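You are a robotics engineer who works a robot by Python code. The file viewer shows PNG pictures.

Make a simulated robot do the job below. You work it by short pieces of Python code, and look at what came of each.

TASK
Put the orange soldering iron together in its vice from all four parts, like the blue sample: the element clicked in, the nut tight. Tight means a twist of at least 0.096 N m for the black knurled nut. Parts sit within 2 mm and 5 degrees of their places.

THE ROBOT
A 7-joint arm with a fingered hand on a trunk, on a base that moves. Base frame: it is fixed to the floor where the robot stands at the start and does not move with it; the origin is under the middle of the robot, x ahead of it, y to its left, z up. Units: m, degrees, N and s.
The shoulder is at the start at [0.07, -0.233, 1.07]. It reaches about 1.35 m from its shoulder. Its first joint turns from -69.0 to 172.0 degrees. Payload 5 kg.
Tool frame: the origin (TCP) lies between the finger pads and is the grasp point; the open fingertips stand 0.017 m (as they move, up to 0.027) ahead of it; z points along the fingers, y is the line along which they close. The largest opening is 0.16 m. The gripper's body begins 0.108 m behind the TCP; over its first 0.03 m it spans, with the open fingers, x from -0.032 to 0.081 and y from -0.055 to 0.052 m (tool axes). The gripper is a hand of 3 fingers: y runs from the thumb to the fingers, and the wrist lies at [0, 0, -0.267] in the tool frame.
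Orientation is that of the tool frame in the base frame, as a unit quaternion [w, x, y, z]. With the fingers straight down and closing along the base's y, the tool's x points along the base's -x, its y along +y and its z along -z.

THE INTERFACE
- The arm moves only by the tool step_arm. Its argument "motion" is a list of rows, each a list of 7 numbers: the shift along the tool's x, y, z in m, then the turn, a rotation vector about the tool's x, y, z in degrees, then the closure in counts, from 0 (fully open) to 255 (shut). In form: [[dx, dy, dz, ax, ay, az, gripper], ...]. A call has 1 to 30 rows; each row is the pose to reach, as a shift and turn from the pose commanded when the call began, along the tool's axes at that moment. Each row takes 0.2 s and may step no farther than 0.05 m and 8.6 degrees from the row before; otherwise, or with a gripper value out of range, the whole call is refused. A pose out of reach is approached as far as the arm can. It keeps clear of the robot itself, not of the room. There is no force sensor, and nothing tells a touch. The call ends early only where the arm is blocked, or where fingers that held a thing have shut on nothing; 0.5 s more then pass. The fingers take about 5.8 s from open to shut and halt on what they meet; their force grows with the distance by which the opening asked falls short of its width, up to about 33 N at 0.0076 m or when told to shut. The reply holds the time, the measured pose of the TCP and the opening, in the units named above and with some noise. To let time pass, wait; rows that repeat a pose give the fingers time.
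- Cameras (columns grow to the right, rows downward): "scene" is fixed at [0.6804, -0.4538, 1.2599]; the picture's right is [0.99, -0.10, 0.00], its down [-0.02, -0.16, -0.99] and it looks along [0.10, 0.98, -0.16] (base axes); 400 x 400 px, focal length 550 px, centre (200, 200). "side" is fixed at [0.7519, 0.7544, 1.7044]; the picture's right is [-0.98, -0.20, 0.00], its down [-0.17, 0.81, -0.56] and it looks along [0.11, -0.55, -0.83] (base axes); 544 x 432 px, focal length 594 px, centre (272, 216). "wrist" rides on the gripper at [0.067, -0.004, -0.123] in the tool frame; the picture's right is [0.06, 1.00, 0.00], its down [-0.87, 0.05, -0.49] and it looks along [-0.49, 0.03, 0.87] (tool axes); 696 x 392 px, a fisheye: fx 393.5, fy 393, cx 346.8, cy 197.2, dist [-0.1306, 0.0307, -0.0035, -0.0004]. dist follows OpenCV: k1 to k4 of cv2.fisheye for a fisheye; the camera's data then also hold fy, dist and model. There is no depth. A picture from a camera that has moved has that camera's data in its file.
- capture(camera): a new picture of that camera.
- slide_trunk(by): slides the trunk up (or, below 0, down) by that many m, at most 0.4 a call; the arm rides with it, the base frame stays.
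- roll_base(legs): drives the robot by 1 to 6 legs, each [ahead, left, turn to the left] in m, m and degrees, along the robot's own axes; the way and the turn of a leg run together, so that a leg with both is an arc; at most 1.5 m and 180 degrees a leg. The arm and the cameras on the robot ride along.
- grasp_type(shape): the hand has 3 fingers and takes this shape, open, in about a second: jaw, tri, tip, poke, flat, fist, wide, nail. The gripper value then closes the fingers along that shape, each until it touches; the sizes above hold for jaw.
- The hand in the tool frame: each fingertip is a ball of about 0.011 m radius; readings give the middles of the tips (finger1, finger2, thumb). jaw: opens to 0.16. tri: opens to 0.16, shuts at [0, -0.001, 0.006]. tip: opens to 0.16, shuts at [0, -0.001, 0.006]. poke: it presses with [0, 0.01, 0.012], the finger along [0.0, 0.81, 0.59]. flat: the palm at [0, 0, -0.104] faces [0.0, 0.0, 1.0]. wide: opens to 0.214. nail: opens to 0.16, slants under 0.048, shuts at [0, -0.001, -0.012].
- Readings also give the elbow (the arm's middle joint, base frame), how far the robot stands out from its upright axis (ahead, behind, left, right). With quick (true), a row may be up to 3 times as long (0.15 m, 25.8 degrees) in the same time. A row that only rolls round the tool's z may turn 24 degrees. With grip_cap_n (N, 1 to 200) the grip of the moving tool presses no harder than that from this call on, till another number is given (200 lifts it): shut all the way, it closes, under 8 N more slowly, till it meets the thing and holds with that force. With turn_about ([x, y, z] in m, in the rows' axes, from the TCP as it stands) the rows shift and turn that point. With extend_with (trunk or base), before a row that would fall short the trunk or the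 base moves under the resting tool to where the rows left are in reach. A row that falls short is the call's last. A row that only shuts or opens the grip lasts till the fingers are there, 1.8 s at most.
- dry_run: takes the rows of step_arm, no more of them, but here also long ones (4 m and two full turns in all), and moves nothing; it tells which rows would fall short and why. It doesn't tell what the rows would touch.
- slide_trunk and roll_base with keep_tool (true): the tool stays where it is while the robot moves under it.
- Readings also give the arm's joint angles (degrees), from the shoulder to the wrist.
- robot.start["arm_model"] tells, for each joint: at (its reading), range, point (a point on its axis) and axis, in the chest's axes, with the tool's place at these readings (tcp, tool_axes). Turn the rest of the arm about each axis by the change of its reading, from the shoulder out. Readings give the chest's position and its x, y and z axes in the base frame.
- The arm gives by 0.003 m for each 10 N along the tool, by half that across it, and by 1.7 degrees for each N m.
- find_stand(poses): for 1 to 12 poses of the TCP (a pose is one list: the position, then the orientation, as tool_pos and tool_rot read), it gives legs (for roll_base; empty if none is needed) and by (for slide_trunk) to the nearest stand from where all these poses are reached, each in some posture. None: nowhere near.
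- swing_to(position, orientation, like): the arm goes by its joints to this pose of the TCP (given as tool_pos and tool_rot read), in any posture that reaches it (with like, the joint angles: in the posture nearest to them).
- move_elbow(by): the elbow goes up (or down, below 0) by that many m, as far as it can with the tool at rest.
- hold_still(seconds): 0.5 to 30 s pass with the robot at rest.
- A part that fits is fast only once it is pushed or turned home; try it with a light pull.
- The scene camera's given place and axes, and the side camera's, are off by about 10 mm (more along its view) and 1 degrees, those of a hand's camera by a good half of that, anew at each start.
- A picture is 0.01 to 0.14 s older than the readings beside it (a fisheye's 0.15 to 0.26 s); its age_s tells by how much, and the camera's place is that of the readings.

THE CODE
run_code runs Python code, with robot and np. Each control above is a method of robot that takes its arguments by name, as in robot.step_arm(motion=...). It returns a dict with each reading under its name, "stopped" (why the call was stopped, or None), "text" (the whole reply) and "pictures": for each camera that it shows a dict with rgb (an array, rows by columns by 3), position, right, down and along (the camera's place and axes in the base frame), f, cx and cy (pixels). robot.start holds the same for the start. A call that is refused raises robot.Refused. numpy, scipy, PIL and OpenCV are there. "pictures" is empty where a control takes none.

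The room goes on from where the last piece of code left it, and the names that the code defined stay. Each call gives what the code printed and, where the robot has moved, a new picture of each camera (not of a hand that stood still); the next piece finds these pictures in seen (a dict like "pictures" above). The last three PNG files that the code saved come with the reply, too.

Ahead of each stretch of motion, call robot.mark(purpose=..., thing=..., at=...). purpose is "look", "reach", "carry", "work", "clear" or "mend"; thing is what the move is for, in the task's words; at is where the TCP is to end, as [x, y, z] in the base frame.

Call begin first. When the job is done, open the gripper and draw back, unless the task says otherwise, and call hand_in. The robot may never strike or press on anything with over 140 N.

Request:
begin()

```text
The code runs in /workdir/runs/start0.
time_s: 0.0
tool_pos: [0.5732, 0.1256, 1.2141]
tool_rot: [-0.001, 0.0, 1.0, 0.0]
width: 0.1598
shape: jaw
fingertips: [[0.0141, 0.0901, 0.0066], [-0.0149, 0.0897, 0.0067], [-0.0004, -0.0921, 0.0053]]
joint angles: [146.3, 8.2, -101.4, 94.8, -83.7, 55.1, 83.9]
elbow: [0.3866, -0.2804, 1.5318]
trunk travel left (down, up): [-0.46, 0.48]
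robot x, y, heading: [-0.0046, 0.0033, -0.3]
stands out: [0.63, 0.28, 0.28, 0.353]
chest position: [0.0036, -0.0018, 1.0692]
chest axes: [[1.0, 0.0, -0.0035], [0.0, 1.0, 0.0016], [0.0035, -0.0016, 1.0]]
at 0 s; pictures: scene, wrist, side
```

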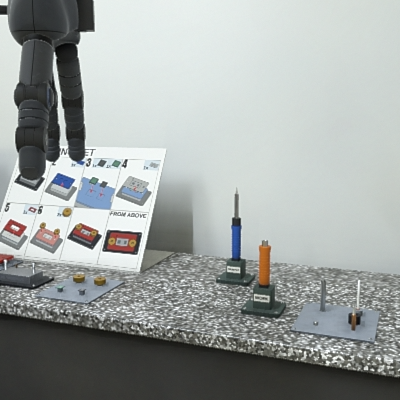

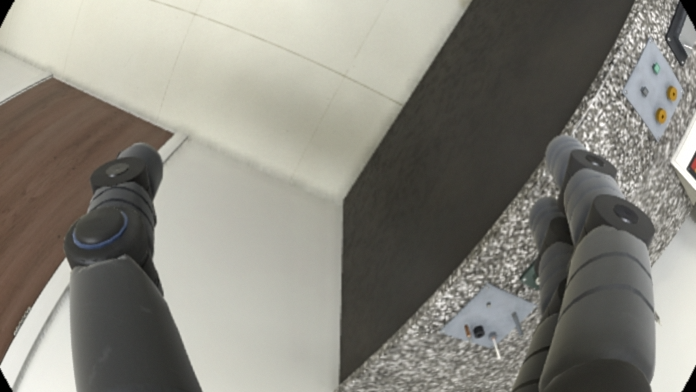

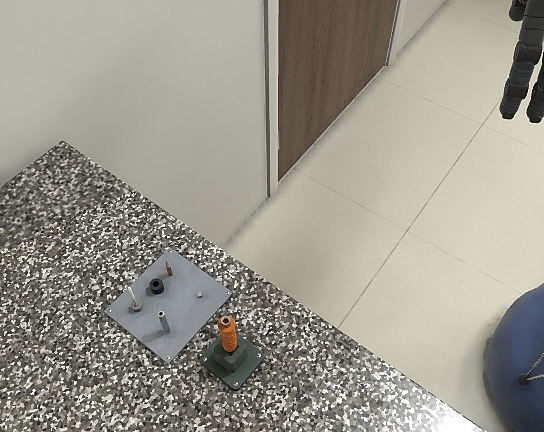

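```python
from PIL import Image
import cv2
print(robot.start.keys())
for k,v in robot.start.items():
    if k!='pictures': print(k, v)
for k,p in robot.start['pictures'].items():
    print(k,{a:b for a,b in p.items() if a!='rgb'})
def crop(p,box,s,name):
    im=Image.fromarray(p['rgb'] if isinstance(p,dict) else p).crop(box)
    im=im.resize((im.width*s,im.height*s),Image.BICUBIC); im.save(name)
P=robot.start['pictures']
crop(P['scene'],(200,170,400,350),5,'a.png')
crop(P['side'],(90,235,290,400),5,'b.png')
crop(P['wrist'],(430,250,570,380),6,'c.png')
```

```text
dict_keys(['stopped', 'text', 'time_s', 'tool_pos', 'tool_rot', 'width', 'shape', 'fingertips', 'joint angles', 'elbow', 'trunk travel left (down, up)', 'robot x, y, heading', 'stands out', 'chest position', 'chest axes', 'pictures', 'arm_model'])
stopped None
text time_s: 0.0
tool_pos: [0.5732, 0.1256, 1.2141]
tool_rot: [-0.001, 0.0, 1.0, 0.0]
width: 0.1598
shape: jaw
fingertips: [[0.0141, 0.0901, 0.0066], [-0.0149, 0.0897, 0.0067], [-0.0004, -0.0921, 0.0053]]
joint angles: [146.3, 8.2, -101.4, 94.8, -83.7, 55.1, 83.9]
elbow: [0.3866, -0.2804, 1.5318]
trunk travel left (down, up): [-0.46, 0.48]
robot x, y, heading: [-0.0046, 0.0033, -0.3]
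stands out: [0.63, 0.28, 0.28, 0.353]
chest position: [0.0036, -0.0018, 1.0692]
chest axes: [[1.0, 0.0, -0.0035], [0.0, 1.0, 0.0016], [0.0035, -0.0016, 1.0]]
time_s 0.0
tool_pos [0.5732, 0.1256, 1.2141]
tool_rot [-0.001, 0.0, 1.0, 0.0]
width 0.1598
shape jaw
fingertips [[0.0141, 0.0901, 0.0066], [-0.0149, 0.0897, 0.0067], [-0.0004, -0.0921, 0.0053]]
joint angles [146.3, 8.2, -101.4, 94.8, -83.7, 55.1, 83.9]
elbow [0.3866, -0.2804, 1.5318]
trunk travel left (down, up) [-0.46, 0.48]
robot x, y, heading [-0.0046, 0.0033, -0.3]
stands out [0.63, 0.28, 0.28, 0.353]
chest position [0.0036, -0.0018, 1.0692]
chest axes [[1.0, 0.0, -0.0035], [0.0, 1.0, 0.0016], [0.0035, -0.0016, 1.0]]
arm_model {'at': [146.28, 8.17, -101.45, 94.84, -83.68, 55.07, 83.92], 'range': [[-66.0, 170.0], [-23.0, 147.0], [-147.0, 147.0], [2.0, 144.0], [-84.0, 84.0], [-115.0, 115.0], [-172.0, 172.0]], 'point': [[0.0662, -0.1436, 0.001], [0.0662, -0.2315, 0.0011], [0.1583, -0.2553, 0.1402], [0.3823, -0.2741, 0.4649], [0.4866, 0.1388, 0.4686], [0.5636, 0.1305, 0.415], [0.5639, 0.1303, 0.36]], 'axis': [[0.0, -1.0, 0.0016], [0.8337, -0.0009, -0.5522], [0.5466, -0.1409, 0.8255], [-0.8016, 0.1974, 0.5644], [0.565, -0.0586, 0.823], [0.106, 0.9944, -0.002], [0.0052, -0.0025, -1.0]], 'slides': [False, False, False, False, False, False, False], 'tcp': [0.565, 0.1298, 0.1483], 'tool_axes': [[-1.0, 0.0001, -0.0052], [0.0001, 1.0, -0.0025], [0.0052, -0.0025, -1.0]]}
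scene {'position': array([ 0.6804, -0.4538,  1.2599]), 'right': array([ 0.9949, -0.1009,  0.    ]), 'down': array([-0.0159, -0.1569, -0.9875]), 'along': array([ 0.0997,  0.9824, -0.1577]), 'f': 549.5, 'cx': 200.0, 'cy': 200.0, 'age_s': 0.031}
wrist {'position': array([0.5074, 0.1219, 1.3376]), 'right': array([-6.090e-02,  9.982e-01,  8.000e-04]), 'down': array([0.8698, 0.0527, 0.4906]), 'along': array([ 0.4897,  0.0306, -0.8714]), 'f': 393.5, 'cx': 346.8, 'cy': 197.2, 'fy': 393.0, 'dist': array([-0.1306,  0.0307, -0.0035, -0.0004]), 'model': 'fisheye', 'age_s': 0.23}
side {'position': array([0.7519, 0.7544, 1.7044]), 'right': array([-0.9798, -0.1999,  0.    ]), 'down': array([-0.165 ,  0.809 , -0.5642]), 'along': array([ 0.1128, -0.5528, -0.8256]), 'f': 593.5, 'cx': 272.0, 'cy': 216.0, 'age_s': 0.034}
at 0 s; pictures: a.png, b.png, c.png
```

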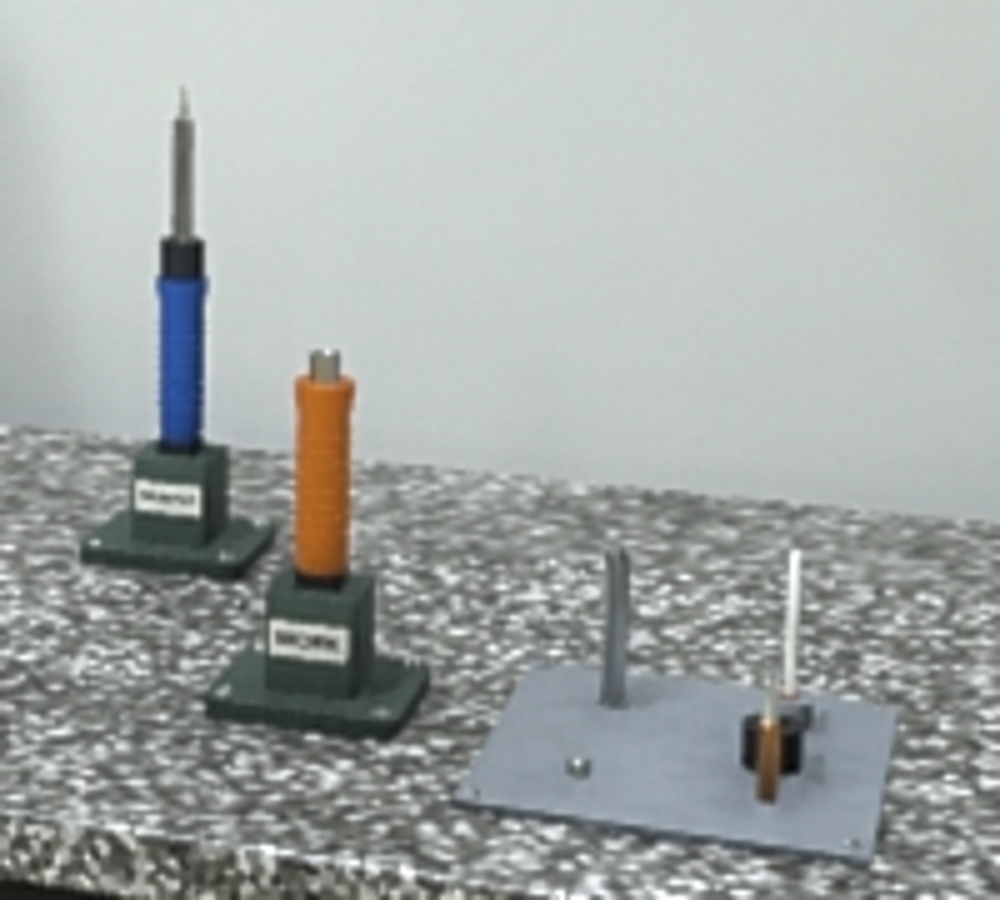

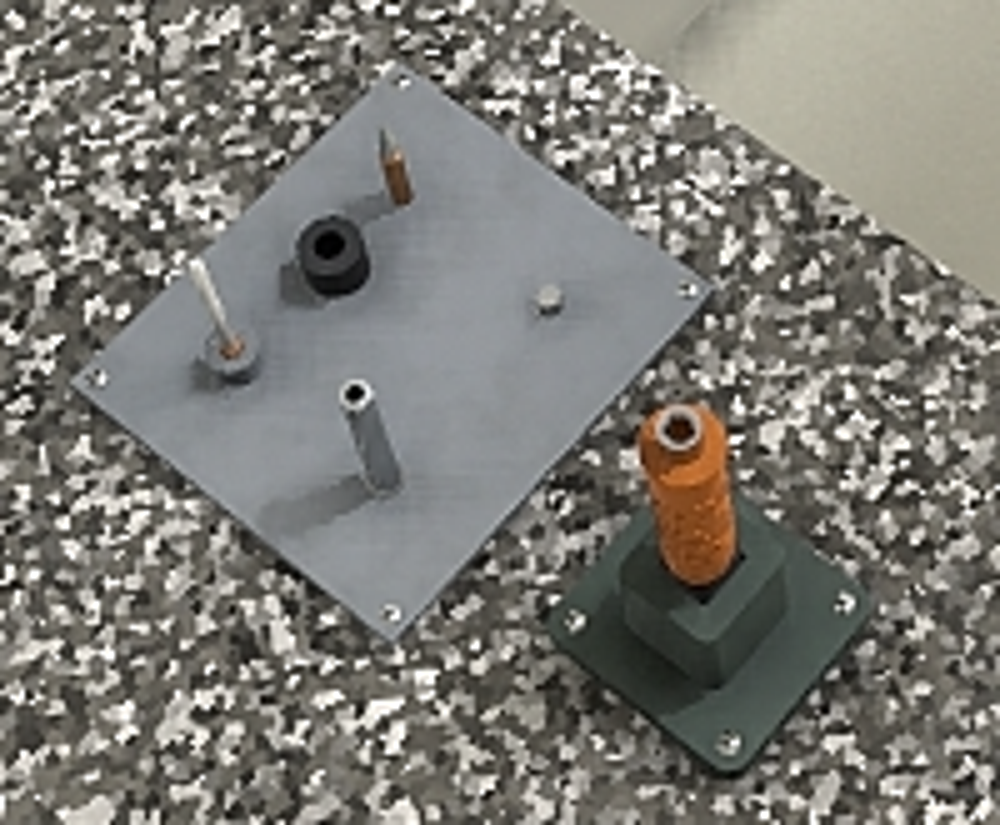

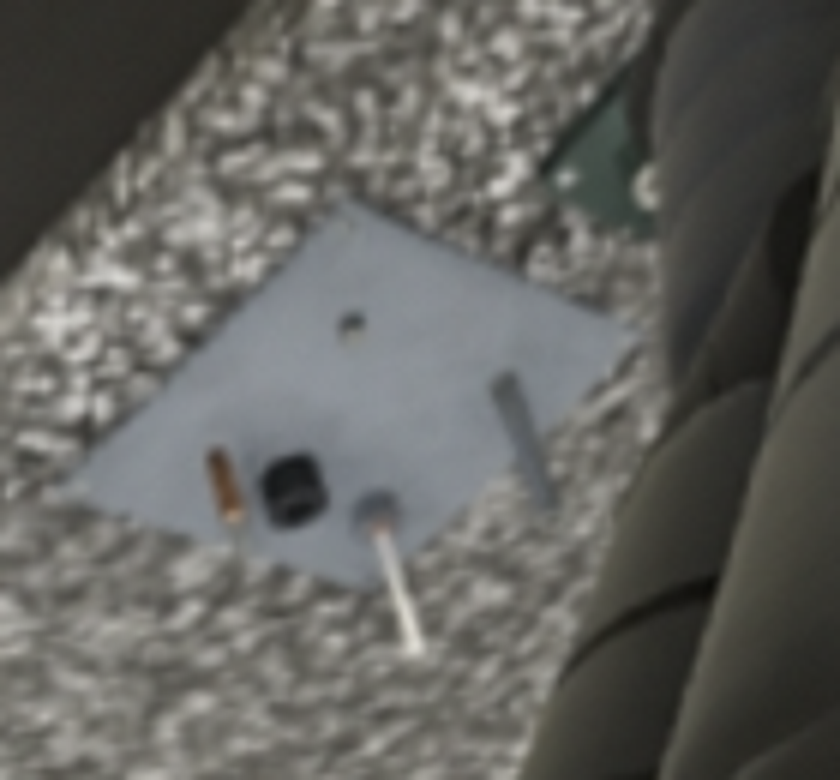

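```python
from scipy.spatial.transform import Rotation as Rot
from scipy.optimize import least_squares
def avg(cam,n=8):
    ims=[];ps=[]
    for i in range(n):
        r=robot.capture(camera=cam); p=r['pictures'][cam]; ims.append(p['rgb'].astype(float)); ps.append(p)
    q=dict(ps[-1]); q['flt']=np.mean(ims,0); q['rgb']=np.clip(q['flt'].round(),0,255).astype(np.uint8)
    for k in ['position','right','down','along']: q[k]=np.mean([p[k] for p in ps],0)
    q['sd']=np.std(ims,0).mean()
    return q
r=robot.capture(camera='scene'); print(r['text'])
S0={c:avg(c,8) for c in ['scene','side','wrist']}
print([S0[c]['sd'] for c in S0])
from PIL import ImageDraw
def crop(p,box,s,name,grid=10,pts=None,gamma=1.0):
    a=p['rgb'] if isinstance(p,dict) else p
    if gamma!=1: a=(255*(a/255.)**gamma).astype(np.uint8)
    box=tuple(int(round(b)) for b in box)
    im=Image.fromarray(a).crop(box)
    im=im.resize((im.width*s,im.height*s),Image.BICUBIC)
    d=ImageDraw.Draw(im)
    if grid:
        for x in range((box[0]//grid+1)*grid,box[2],grid):
            X=(x-box[0])*s; d.line([X,0,X,8],fill=(255,0,0)); d.text((X+2,8),str(x),fill=(255,0,0))
        for y in range((box[1]//grid+1)*grid,box[3],grid):
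            Y=(y-box[1])*s; d.line([0,Y,8,Y],fill=(255,0,0)); d.text((10,Y-4),str(y),fill=(255,0,0))
    if pts is not None:
        for q in pts:
            X=(q[0]-box[0])*s;Y=(q[1]-box[1])*s; d.ellipse([X-1.5,Y-1.5,X+1.5,Y+1.5],fill=(0,255,0))
    im.save(name)
crop(S0['scene'],(280,265,390,350),10,'a.png')
crop(S0['side'],(100,245,210,365),9,'b.png')
crop(S0['scene'],(205,180,295,325),8,'c.png')
```

```text
taken
[np.float64(0.7126543932413716), np.float64(0.684897077470619), np.float64(7.2644354768545245)]
at 0 s; pictures: a.png, b.png, c.png
```

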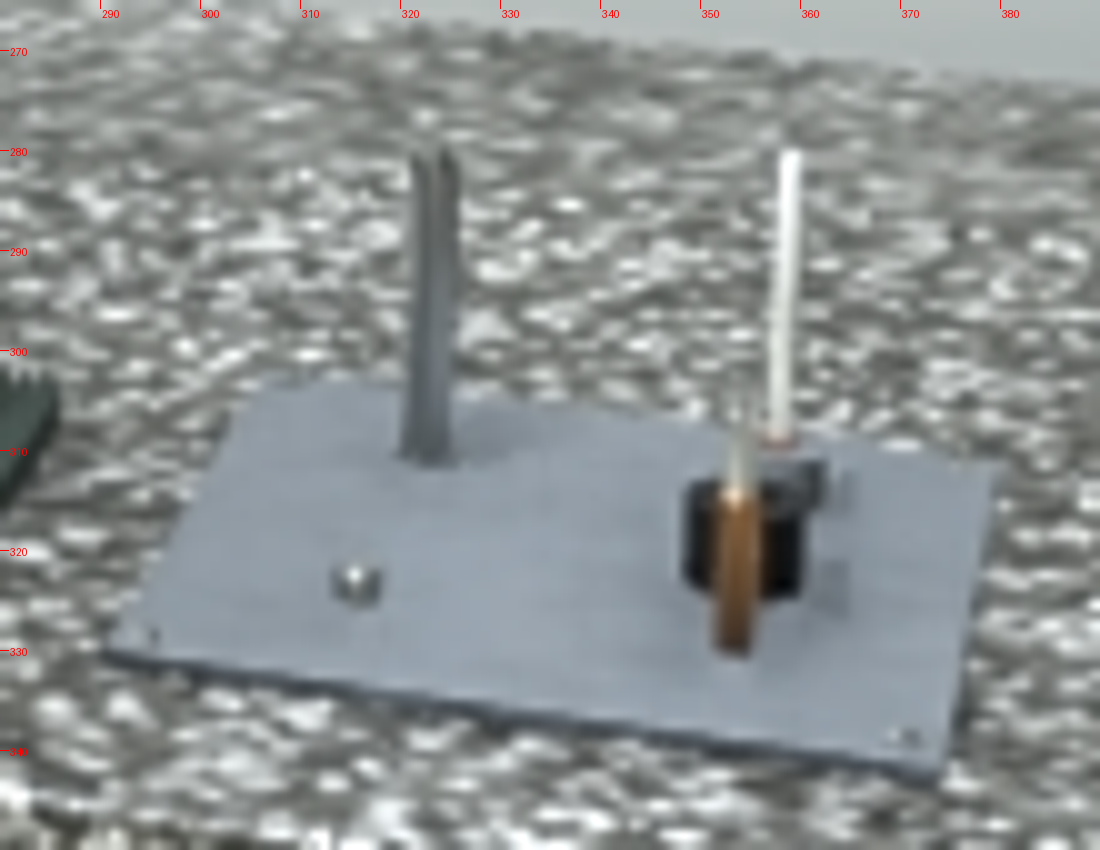

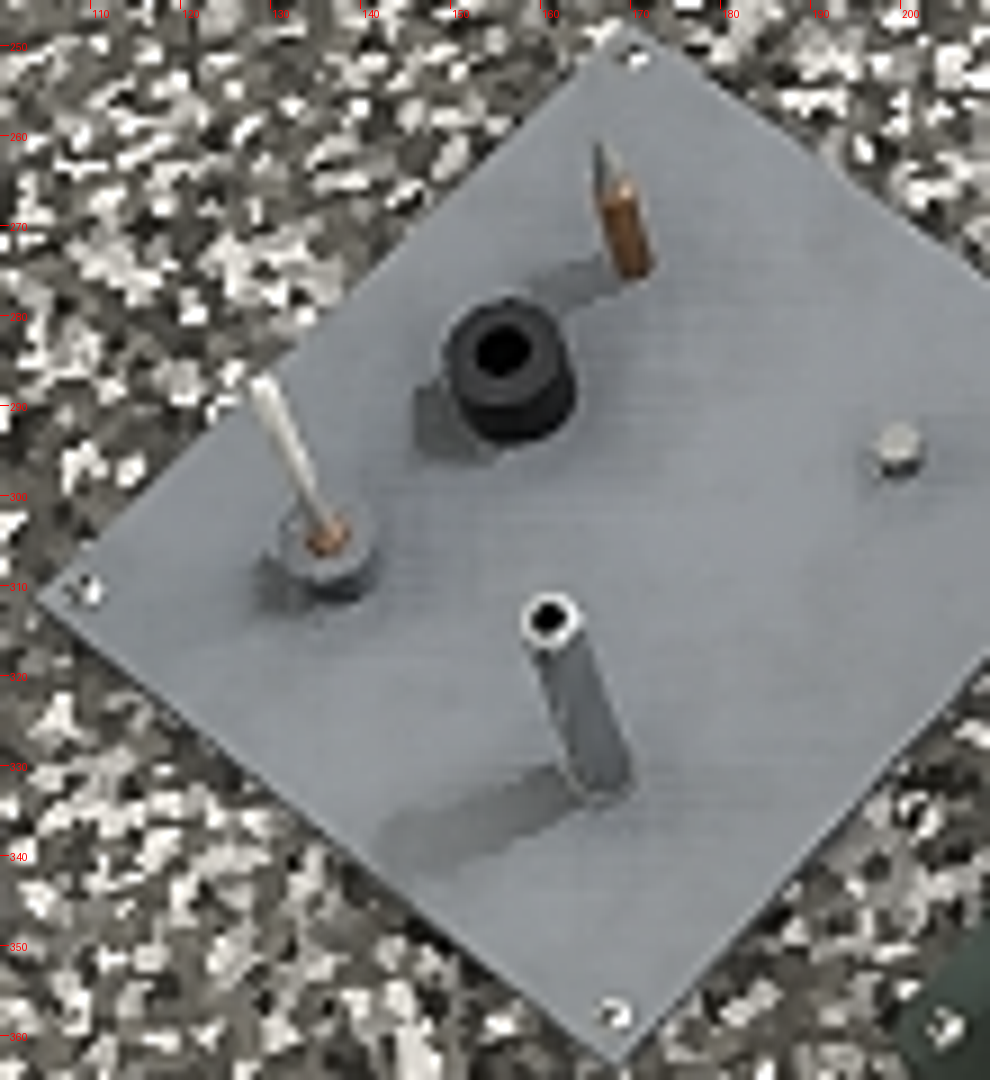

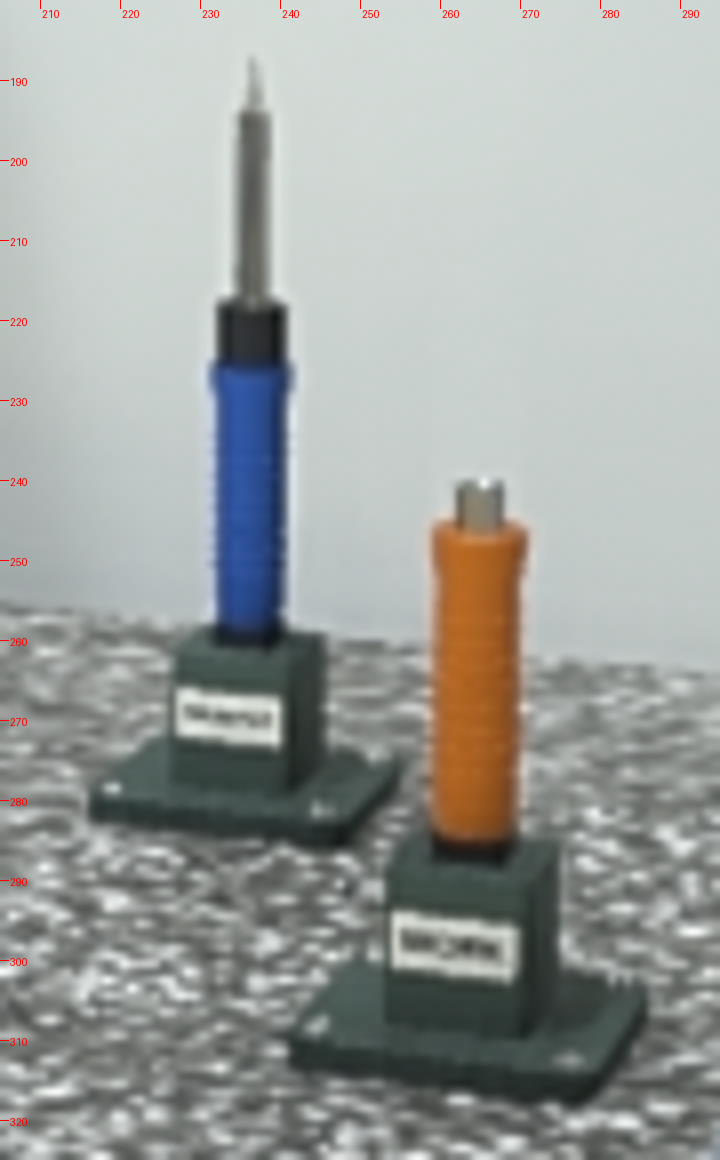

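```python
crop(S0['side'],(190,280,280,400),9,'a.png')
crop(S0['wrist'],(435,275,545,365),10,'b.png')
crop(S0['wrist'],(0,0,696,392),2,'c.png',grid=50)
def ray(p,u,v):
    if p.get('model')=='fisheye':
        K=np.array([[p['f'],0,p['cx']],[0,p['fy'],p['cy']],[0,0,1]])
        x,y=cv2.fisheye.undistortPoints(np.array([[[u,v]]],float),K,np.array(p['dist'],float))[0,0]
    else:
        x=(u-p['cx'])/p['f'];y=(v-p['cy'])/p['f']
    d=x*p['right']+y*p['down']+p['along']
    return np.array(p['position']),d/np.linalg.norm(d)
def proj(p,X):
    X=np.asarray(X,float); d=X-p['position']
    x=d@p['right'];y=d@p['down'];z=d@p['along']
    if p.get('model')=='fisheye':
        r=np.hypot(x,y); th=np.arctan2(r,z); k=p['dist']
        td=th*(1+k[0]*th**2+k[1]*th**4+k[2]*th**6+k[3]*th**8)
        s=td/np.maximum(r,1e-12)
        return np.stack([p['cx']+p['f']*x*s,p['cy']+p['fy']*y*s],-1)
    return np.stack([p['cx']+p['f']*x/z,p['cy']+p['f']*y/z],-1)
def tri(obs):
    A=np.zeros((3,3));b=np.zeros(3)
    for p,u,v in obs:
        o,d=ray(p,u,v);M=np.eye(3)-np.outer(d,d);A+=M;b+=M@o
    X=np.linalg.solve(A,b)
    return X,[np.round(proj(p,X)-[u,v],1) for p,u,v in obs]
sc,sd,wr=S0['scene'],S0['side'],S0['wrist']
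pts={'el_top':((359.1,280.0),(128.9,287.6)),'el_col':((357.8,309),(136.3,304.5)),'sl_top':((323.6,280.4),(161,313.5)),'sl_bot':((322.6,310.9),(166.5,331.2)),'tip_top':((354.4,305),(166.3,260.3)),'tip_bot':((353.2,330),(170.4,274.3)),'nut_top':((354.5,314.3),(155.8,283.8)),'peg':((315.6,322.2),(199.7,294.2)),'handle':((265,240.4),(225.9,320.4)),'c1':((290,330),(233.5,293)),'c2':((374.5,342),(169.5,247.5)),'c3':((380,311.5),(104,311.3)),'c4':((305.5,302.8),(168.3,363.3))}
for k,(a,b) in pts.items():
    print(k,*tri([(sc,*a),(sd,*b)]))
```

```text
el_top [1.03146397 0.41746359 0.97397829] [array([-5.7,  2.2]), array([-6.3, -4.1])]
el_col [1.03127745 0.41804517 0.92230319] [array([-5.9,  2.1]), array([-6.3, -3.9])]
sl_top [0.97812879 0.44386659 0.96739671] [array([-5.6,  1.8]), array([-6.6, -3.7])]
sl_bot [0.97865984 0.44559103 0.9113654 ] [array([-5.7,  1.6]), array([-6.4, -3.5])]
tip_top [0.99993243 0.35493863 0.95360762] [array([-5.9,  2.1]), array([-5.8, -3.6])]
tip_bot [0.99987643 0.3553947  0.91177556] [array([-6.,  2.]), array([-5.7, -3.4])]
nut_top [1.0118167  0.38254429 0.92721464] [array([-5.9,  2. ]), array([-5.9, -3.6])]
peg [0.9460673  0.38207504 0.91711592] [array([-5.9,  1.6]), array([-6. , -3.2])]
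handle [0.87764246 0.46661576 1.03682348] [array([-5.8,  1.3]), array([-7.7, -3.6])]
c1 [0.89898474 0.36797181 0.91182287] [array([-6.4,  1.4]), array([-6.4, -3. ])]
c2 [1.01557366 0.30898734 0.9106807 ] [array([-6.3,  2.2]), array([-5.4, -3.5])]
c3 [1.07813735 0.43261717 0.91028371] [array([-5.7,  2.2]), array([-6.1, -4. ])]
c4 [0.96168601 0.49111295 0.91105094] [array([-5.2,  1.4]), array([-6.4, -3.3])]
at 0 s; pictures: a.png, b.png, c.png
```

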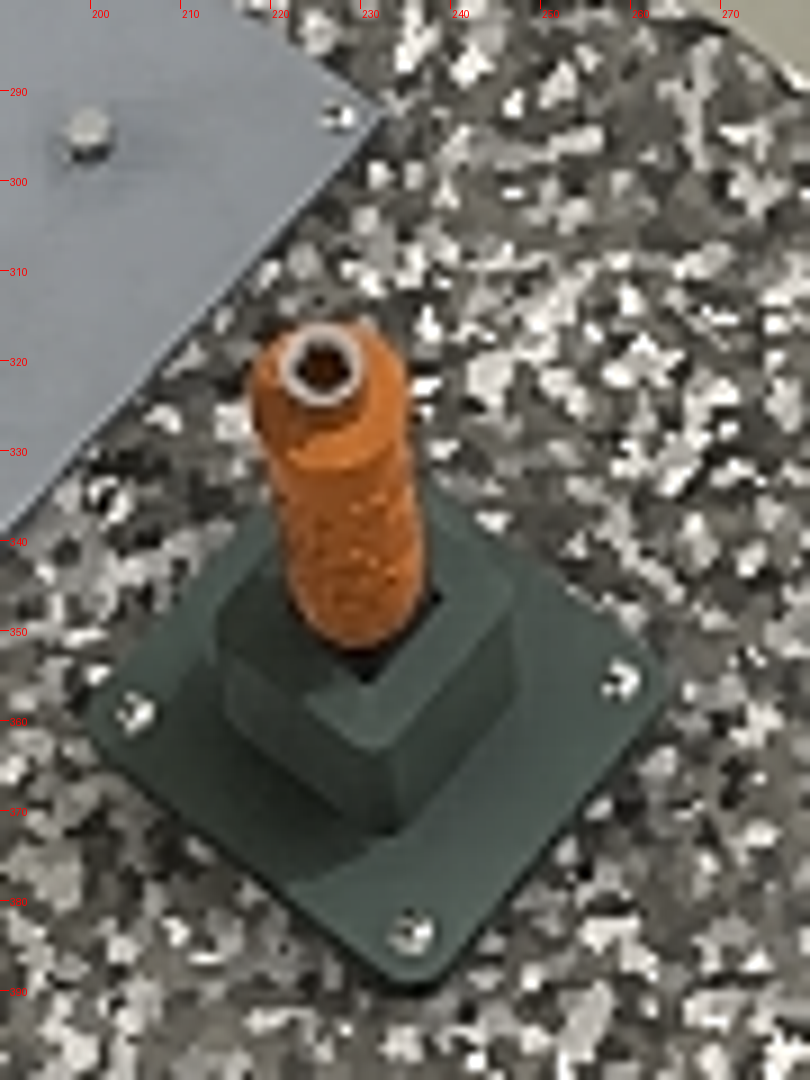

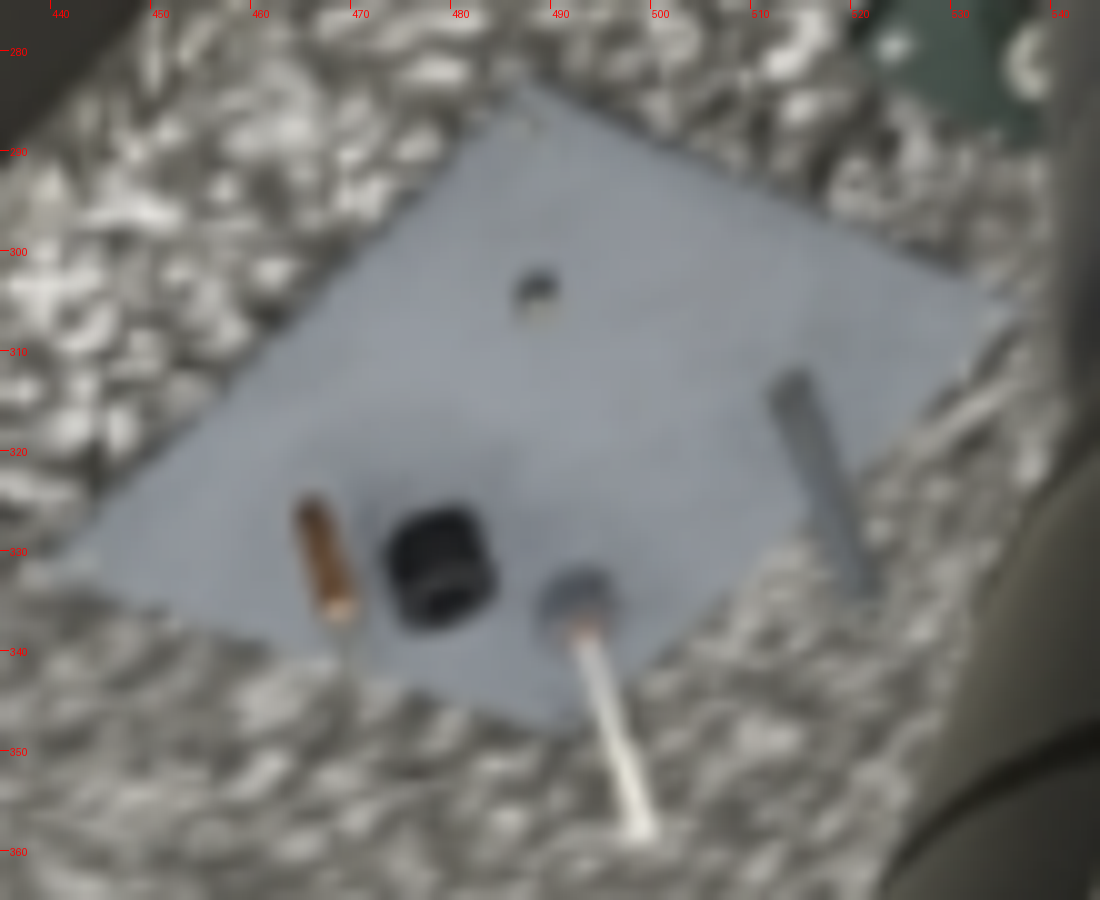

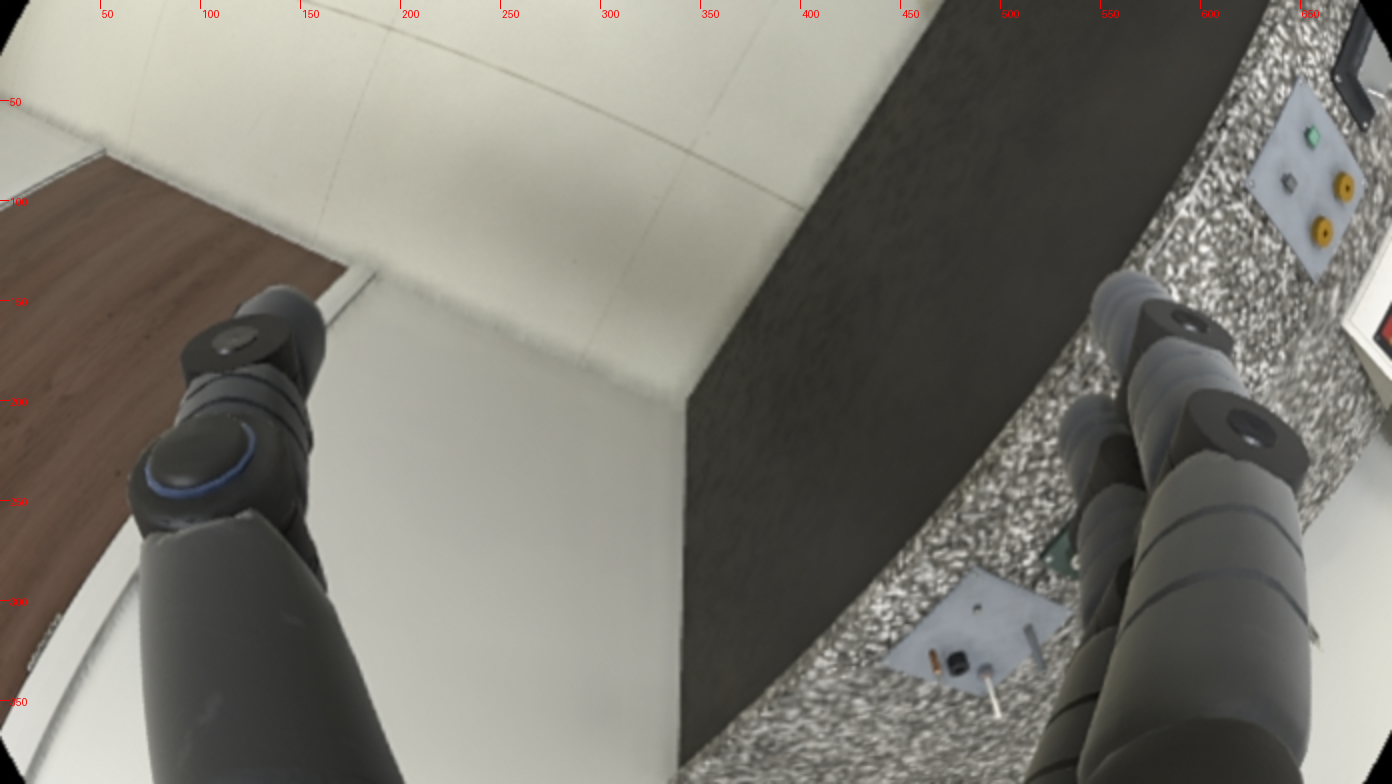

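```python
crop(S0['scene'],(0,0,130,200),5,'a.png',gamma=0.6)
crop(S0['side'],(474,0,544,130),8,'b.png',gamma=0.6)
crop(S0['scene'],(0,130,200,320),5,'c.png')
def onz(p,u,v,z):
    o,d=ray(p,u,v); return o+d*(z-o[2])/d[2]
for uv in [(63,141),(226,251),(340,329),(490,431),(0,185)]:
    print(uv,onz(sd,*uv,0.907))
for uv in [(0,304),(400,364),(400,273),(180,253),(235,277),(140,273),(170,253)]:
    print(uv,onz(sc,*uv,0.907))
import os
print(os.listdir('.'))
```

```text
(63, 141) [1.25793567 0.13635838 0.907     ]
(226, 251) [0.91809796 0.29984405 0.907     ]
(340, 329) [0.72551249 0.39402011 0.907     ]
(490, 431) [0.51432931 0.49647299 0.907     ]
(0, 185) [1.32326868 0.25015487 0.907     ]
(0, 304) [0.4085846  0.55946851 0.907     ]
(400, 364) [1.03692175 0.24732256 0.907     ]
(400, 273) [1.24196017 0.6759589  0.907     ]
(180, 253) [0.76683766 0.90081674 0.907     ]
(235, 277) [0.87211081 0.6832808  0.907     ]
(140, 273) [0.6669069 0.7342792 0.907    ]
(170, 253) [0.7415775  0.90337856 0.907     ]
['now.json', '.link', '.new', 'a.png', '.mark', 'c.png', '.shown', 'printed.txt', 'pics', 'b.png']
at 0 s; pictures: a.png, b.png, c.png
```

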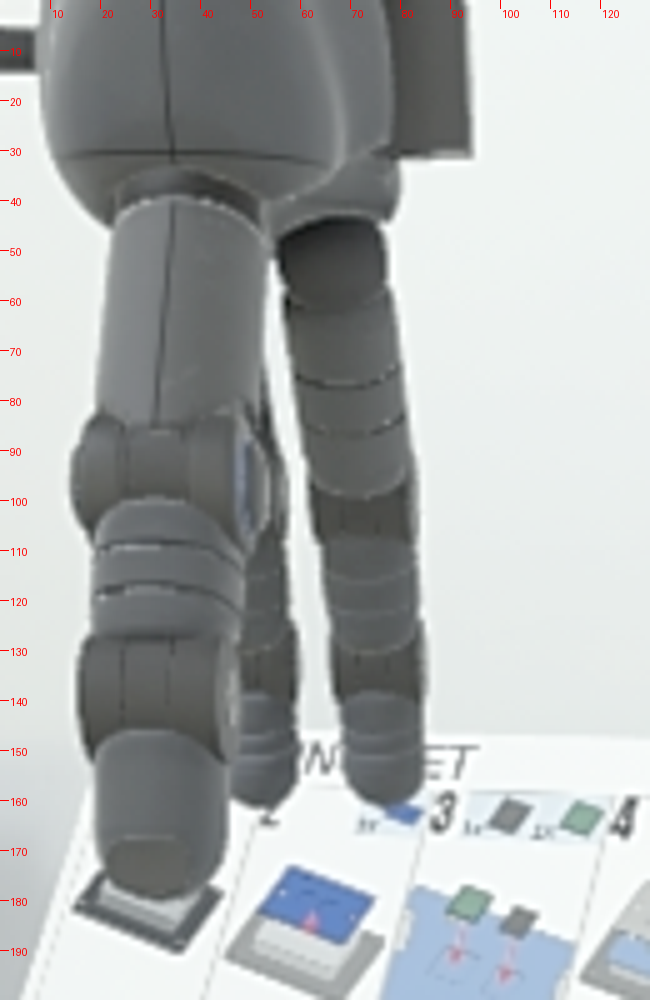

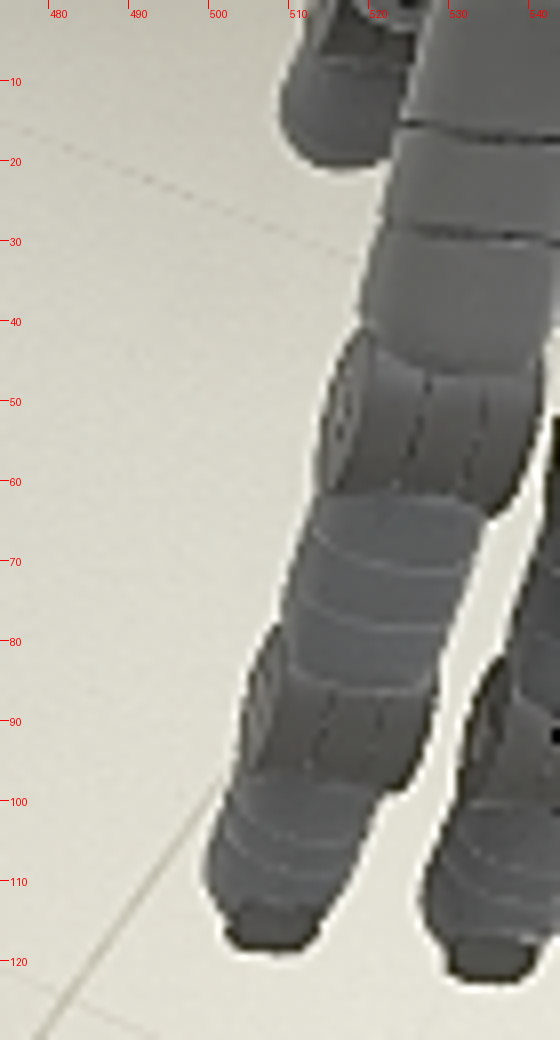

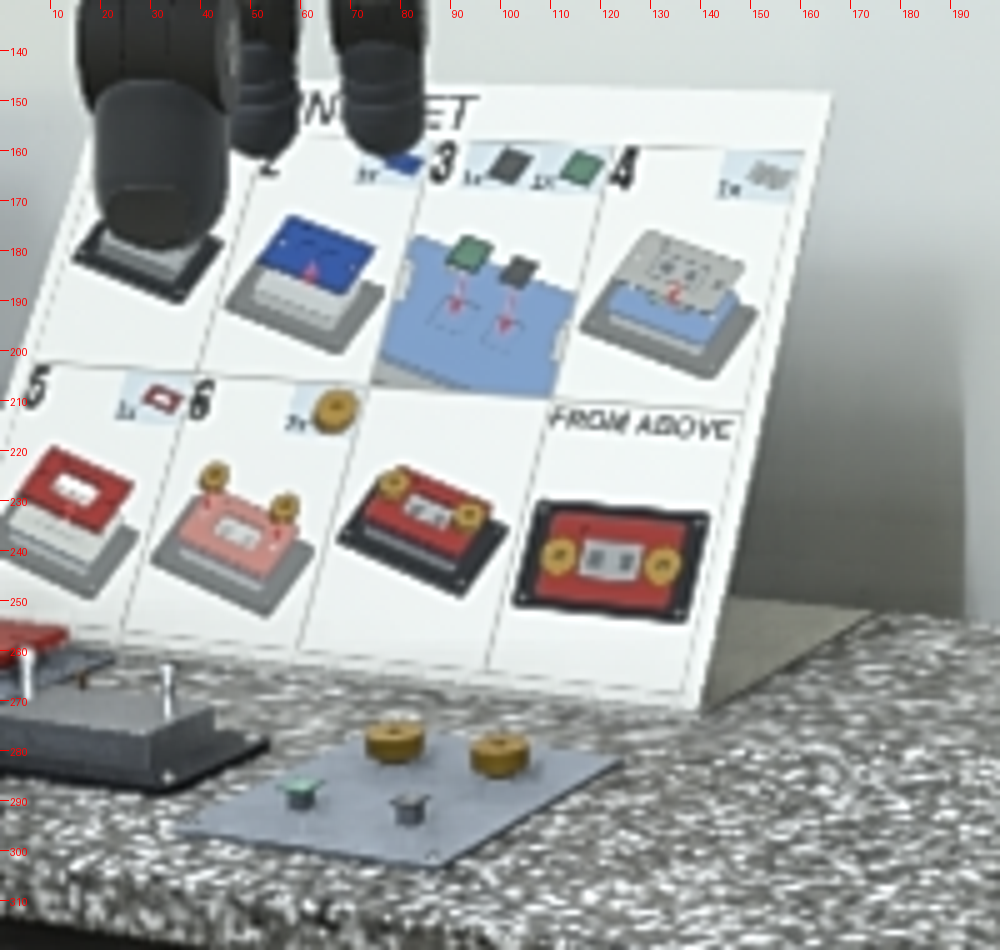

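```python
AM=robot.start['arm_model']
def q2R(q): return Rot.from_quat([q[1],q[2],q[3],q[0]]).as_matrix()
def R2q(R):
    q=Rot.from_matrix(R).as_quat(); return [float(q[3]),float(q[0]),float(q[1]),float(q[2])]
def Rz(a): return Rot.from_euler('z',a,degrees=True).as_matrix()
def Ry(a): return Rot.from_euler('y',a,degrees=True).as_matrix()
def Rx(a): return Rot.from_euler('x',a,degrees=True).as_matrix()
RD=np.diag([-1.,1,-1])
def fk(q,all=False):
    R=np.eye(3);t=np.zeros(3);pts=[]
    for i in range(7):
        a=np.array(AM['axis'][i]);a/=np.linalg.norm(a);p=np.array(AM['point'][i])
        pts.append(R@p+t)
        Ri=Rot.from_rotvec(a*np.radians(q[i]-AM['at'][i])).as_matrix()
        t=R@(p-Ri@p)+t;R=R@Ri
    out=(R@np.array(AM['tcp'])+t,R@np.array(AM['tool_axes']).T)
    return out+(np.array(pts),) if all else out
for yaw in [0,45,90]:
    q=R2q(Rz(yaw)@RD)
    poses=[[1.03,0.417,0.95]+q,[1.0,0.355,0.93]+q,[0.878,0.467,1.05]+q,[0.878,0.467,1.2]+q,[1.03,0.417,1.1]+q]
    print(yaw,robot.find_stand(poses=poses)['text'])
```

```text
0 legs: [[0.3, 0.15, 0.0]]
by: 0.0
45 legs: [[0.3, 0.15, 0.0]]
by: 0.0
90 legs: [[0.3, 0.15, 0.0]]
by: 0.0
at 0 s; pictures: scene, wrist, side
```

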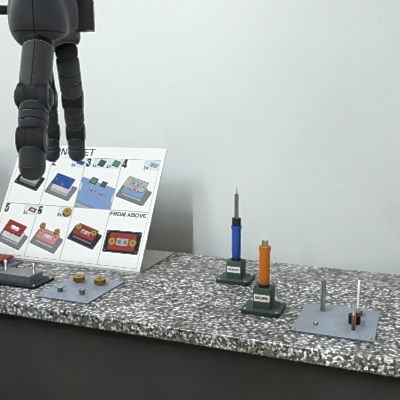

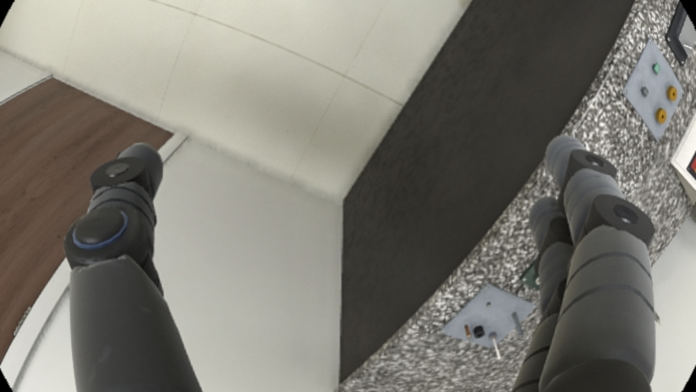

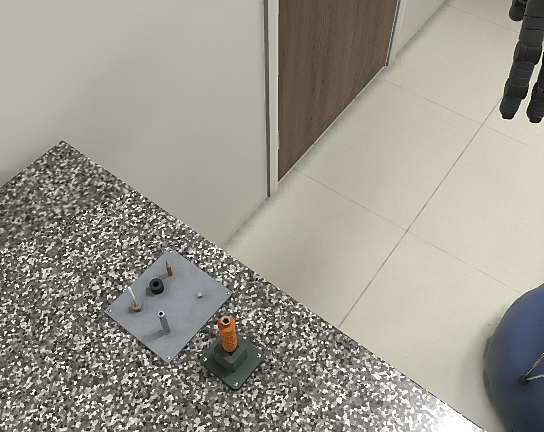

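```python
RG=np.array(AM['range']);q0=np.array(AM['at'])
def ik(p,R,qi,w=0.002):
    mid=RG.mean(1);half=(RG[:,1]-RG[:,0])/2
    def f(q):
        pp,RR=fk(q)
        return np.r_[(pp-p)*10,Rot.from_matrix(RR@R.T).as_rotvec()*3,w*10*((q-mid)/half)**3]
    s=least_squares(f,np.clip(qi,RG[:,0]+.1,RG[:,1]-.1),bounds=(RG[:,0],RG[:,1]),max_nfev=60)
    return s.x,np.linalg.norm(s.fun[:6])
def tochest(st,p,R):
    x,y,h,dz=st;B=Rz(h)
    return B.T@(np.array(p)-[x,y,1.069+dz]),B.T@R
np.set_printoptions(precision=4,suppress=True,linewidth=160)
for st in [(0.3,0.15,0,0),(0.42,0.1,0,0),(0.42,0.1,0,0.2),(0.4,0.1,25,0),(0.4,0.1,25,0.2),(0.4,0.1,25,0.35),(0.35,0.1,40,0.2)]:
    print(st)
    for p in [(1.03,0.417,0.95),(0.878,0.467,1.05),(0.878,0.467,1.18)]:
        pp,RR=tochest(st,p,Rz(70)@RD)
        q,e=ik(pp,RR,q0)
        el=Rz(st[2])@fk(q,True)[2][3]+[st[0],st[1],1.069+st[3]]
        print('  ',q.round(0),round(e,3),el.round(2))
```

```text
(0.3, 0.15, 0, 0)
   [ 129.   -9. -118.   80.  -62.   43.   20.] 0.0 [0.8  0.04 1.4 ]
   [ 140.   -9. -108.   90.  -60.   50.   35.] 0.0 [0.72 0.05 1.49]
   [ 151.  -11. -113.   81.  -60.   65.   28.] 0.0 [0.64 0.06 1.54]
(0.42, 0.1, 0, 0)
   [ 131.  -10. -110.   91.  -61.   40.   34.] 0.0 [0.9  0.   1.42]
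   [ 143.  -12. -100.   96.  -58.   49.   48.] 0.0 [0.82 0.03 1.5 ]
   [ 154.  -12. -102.   87.  -59.   63.   41.] 0.0 [0.73 0.02 1.55]
(0.42, 0.1, 0, 0.2)
   [ 113.  -12. -112.   92.  -62.   22.   35.] 0.0 [0.99 0.02 1.47]
   [ 126.  -16. -103.  102.  -59.   29.   52.] 0.0 [0.92 0.06 1.57]
   [ 137.  -13. -100.   99.  -58.   41.   51.] 0.0 [0.85 0.04 1.66]
(0.4, 0.1, 25, 0)
   [ 132.   15. -120.  104.  -63.   35.   41.] 0.0 [ 0.99 -0.01  1.43]
   [ 141.    9. -111.  107.  -62.   45.   56.] 0.0 [0.91 0.03 1.5 ]
   [ 152.    6. -114.   98.  -64.   59.   47.] 0.0 [0.82 0.01 1.56]
(0.4, 0.1, 25, 0.2)
   [ 115.   16. -119.  106.  -62.   17.   43.] 0.0 [1.07 0.02 1.48]
   [ 125.    7. -112.  114.  -60.   25.   61.] 0.0 [1.   0.08 1.58]
   [ 135.    9. -110.  110.  -61.   38.   59.] 0.0 [0.94 0.04 1.66]
(0.4, 0.1, 25, 0.35)
   [ 100.   15. -119.  102.  -62.    5.   40.] 0.0 [1.1  0.04 1.5 ]
   [ 111.    5. -116.  113.  -61.   11.   60.] 0.0 [1.05 0.13 1.61]
   [ 123.    7. -113.  114.  -60.   23.   61.] 0.0 [1.01 0.09 1.71]
(0.35, 0.1, 40, 0.2)
   [ 116.   35. -123.  110.  -66.   14.   41.] 0.0 [1.08 0.02 1.46]
   [ 126.   25. -119.  119.  -64.   23.   60.] 0.0 [1.02 0.08 1.56]
   [ 137.   25. -119.  115.  -65.   36.   57.] 0.0 [0.96 0.05 1.64]
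at 0 s; pictures: none, as the robot has not moved
```

```python
robot.mark(purpose='reach',thing='element',at=[0.87,0.40,1.214])
r=robot.grasp_type(shape='tip'); print(r['text'])
leg=Rz(-7.5)@np.array([0.35,0.13,0])
r=robot.roll_base(legs=[[float(leg[0]),float(leg[1]),15]]); print(r['text'])
LAST=r
```

```text
time_s: 0.9
tool_pos: [0.5735, 0.1255, 1.2141]
tool_rot: [-0.002, 0.0, 1.0, 0.0]
width: 0.1598
shape: tip
fingertips: [[0.0141, 0.0901, 0.0066], [-0.0149, 0.0897, 0.0067], [-0.0004, -0.0921, 0.0053]]
joint angles: [146.3, 8.2, -101.5, 94.8, -83.7, 55.1, 83.9]
elbow: [0.3866, -0.2804, 1.5318]
trunk travel left (down, up): [-0.46, 0.48]
robot x, y, heading: [-0.0046, 0.0033, -0.3]
stands out: [0.631, 0.28, 0.28, 0.353]
chest position: [0.0036, -0.0018, 1.0691]
chest axes: [[1.0, 0.0, -0.0035], [0.0, 1.0, 0.0016], [0.0035, -0.0016, 1.0]]
time_s: 3.7
tool_pos: [0.8723, 0.3969, 1.2156]
tool_rot: [-0.001, -0.128, 0.992, 0.001]
width: 0.1598
shape: tip
fingertips: [[0.0144, 0.0901, 0.0057], [-0.0152, 0.09, 0.0061], [-0.0004, -0.0921, 0.0053]]
joint angles: [146.4, 8.3, -101.4, 94.9, -83.7, 55.1, 84.0]
elbow: [0.7973, -0.0378, 1.5331]
trunk travel left (down, up): [-0.46, 0.48]
robot x, y, heading: [0.3481, 0.1261, 14.8]
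stands out: [0.628, 0.28, 0.28, 0.354]
chest position: [0.3551, 0.1286, 1.069]
chest axes: [[0.9668, 0.2557, -0.0027], [-0.2557, 0.9668, 0.0018], [0.0031, -0.0011, 1.0]]
at 4 s; pictures: scene, wrist, side
```

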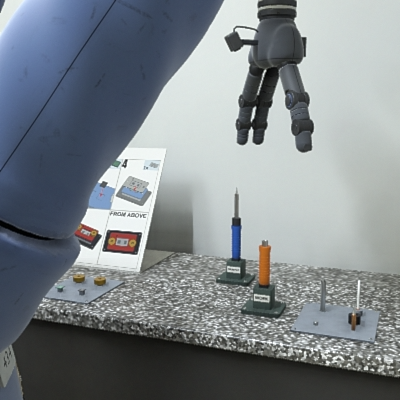

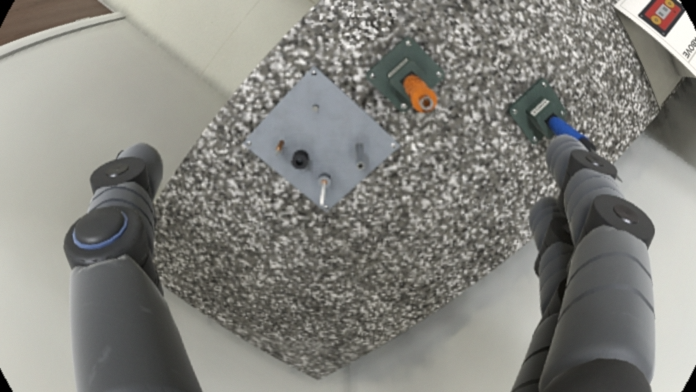

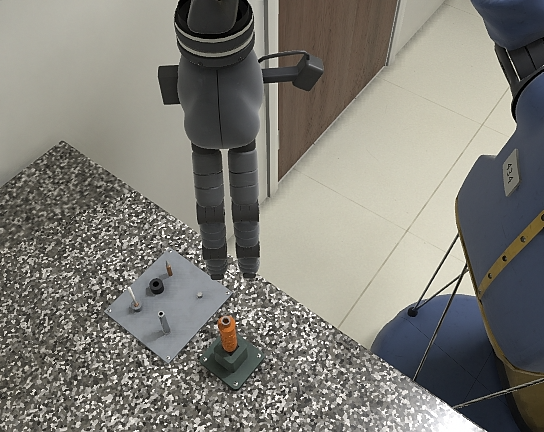

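```python
r=robot.capture(camera='wrist'); print(r.keys())
for i in range(4):
    p=robot.capture(camera='wrist')['pictures']['wrist']; print(p['position'],p['along'],p['right'],p['rgb'].mean())
S1={c:avg(c,12 if c=='wrist' else 3) for c in ['scene','side','wrist']}
crop(S1['wrist'],(240,60,405,215),7,'a.png')
crop(S1['wrist'],(360,30,590,160),6,'b.png')
crop(S1['side'],(185,170,285,300),8,'c.png',gamma=.6)
```

```text
dict_keys(['stopped', 'text', 'taken', 'pictures'])
[0.8089 0.3751 1.3405] [ 0.4655  0.1569 -0.871 ] [-0.3157  0.9488  0.0022] 132.1625530240832
[0.8089 0.3751 1.3405] [ 0.4655  0.1569 -0.871 ] [-0.3157  0.9488  0.0022] 120.10081661975134
[0.8089 0.3751 1.3405] [ 0.4655  0.1569 -0.871 ] [-0.3157  0.9488  0.0022] 131.39814122488076
[0.8089 0.3751 1.3405] [ 0.4655  0.1569 -0.871 ] [-0.3157  0.9488  0.0022] 118.115161222535
at 4 s; pictures: a.png, b.png, c.png
```

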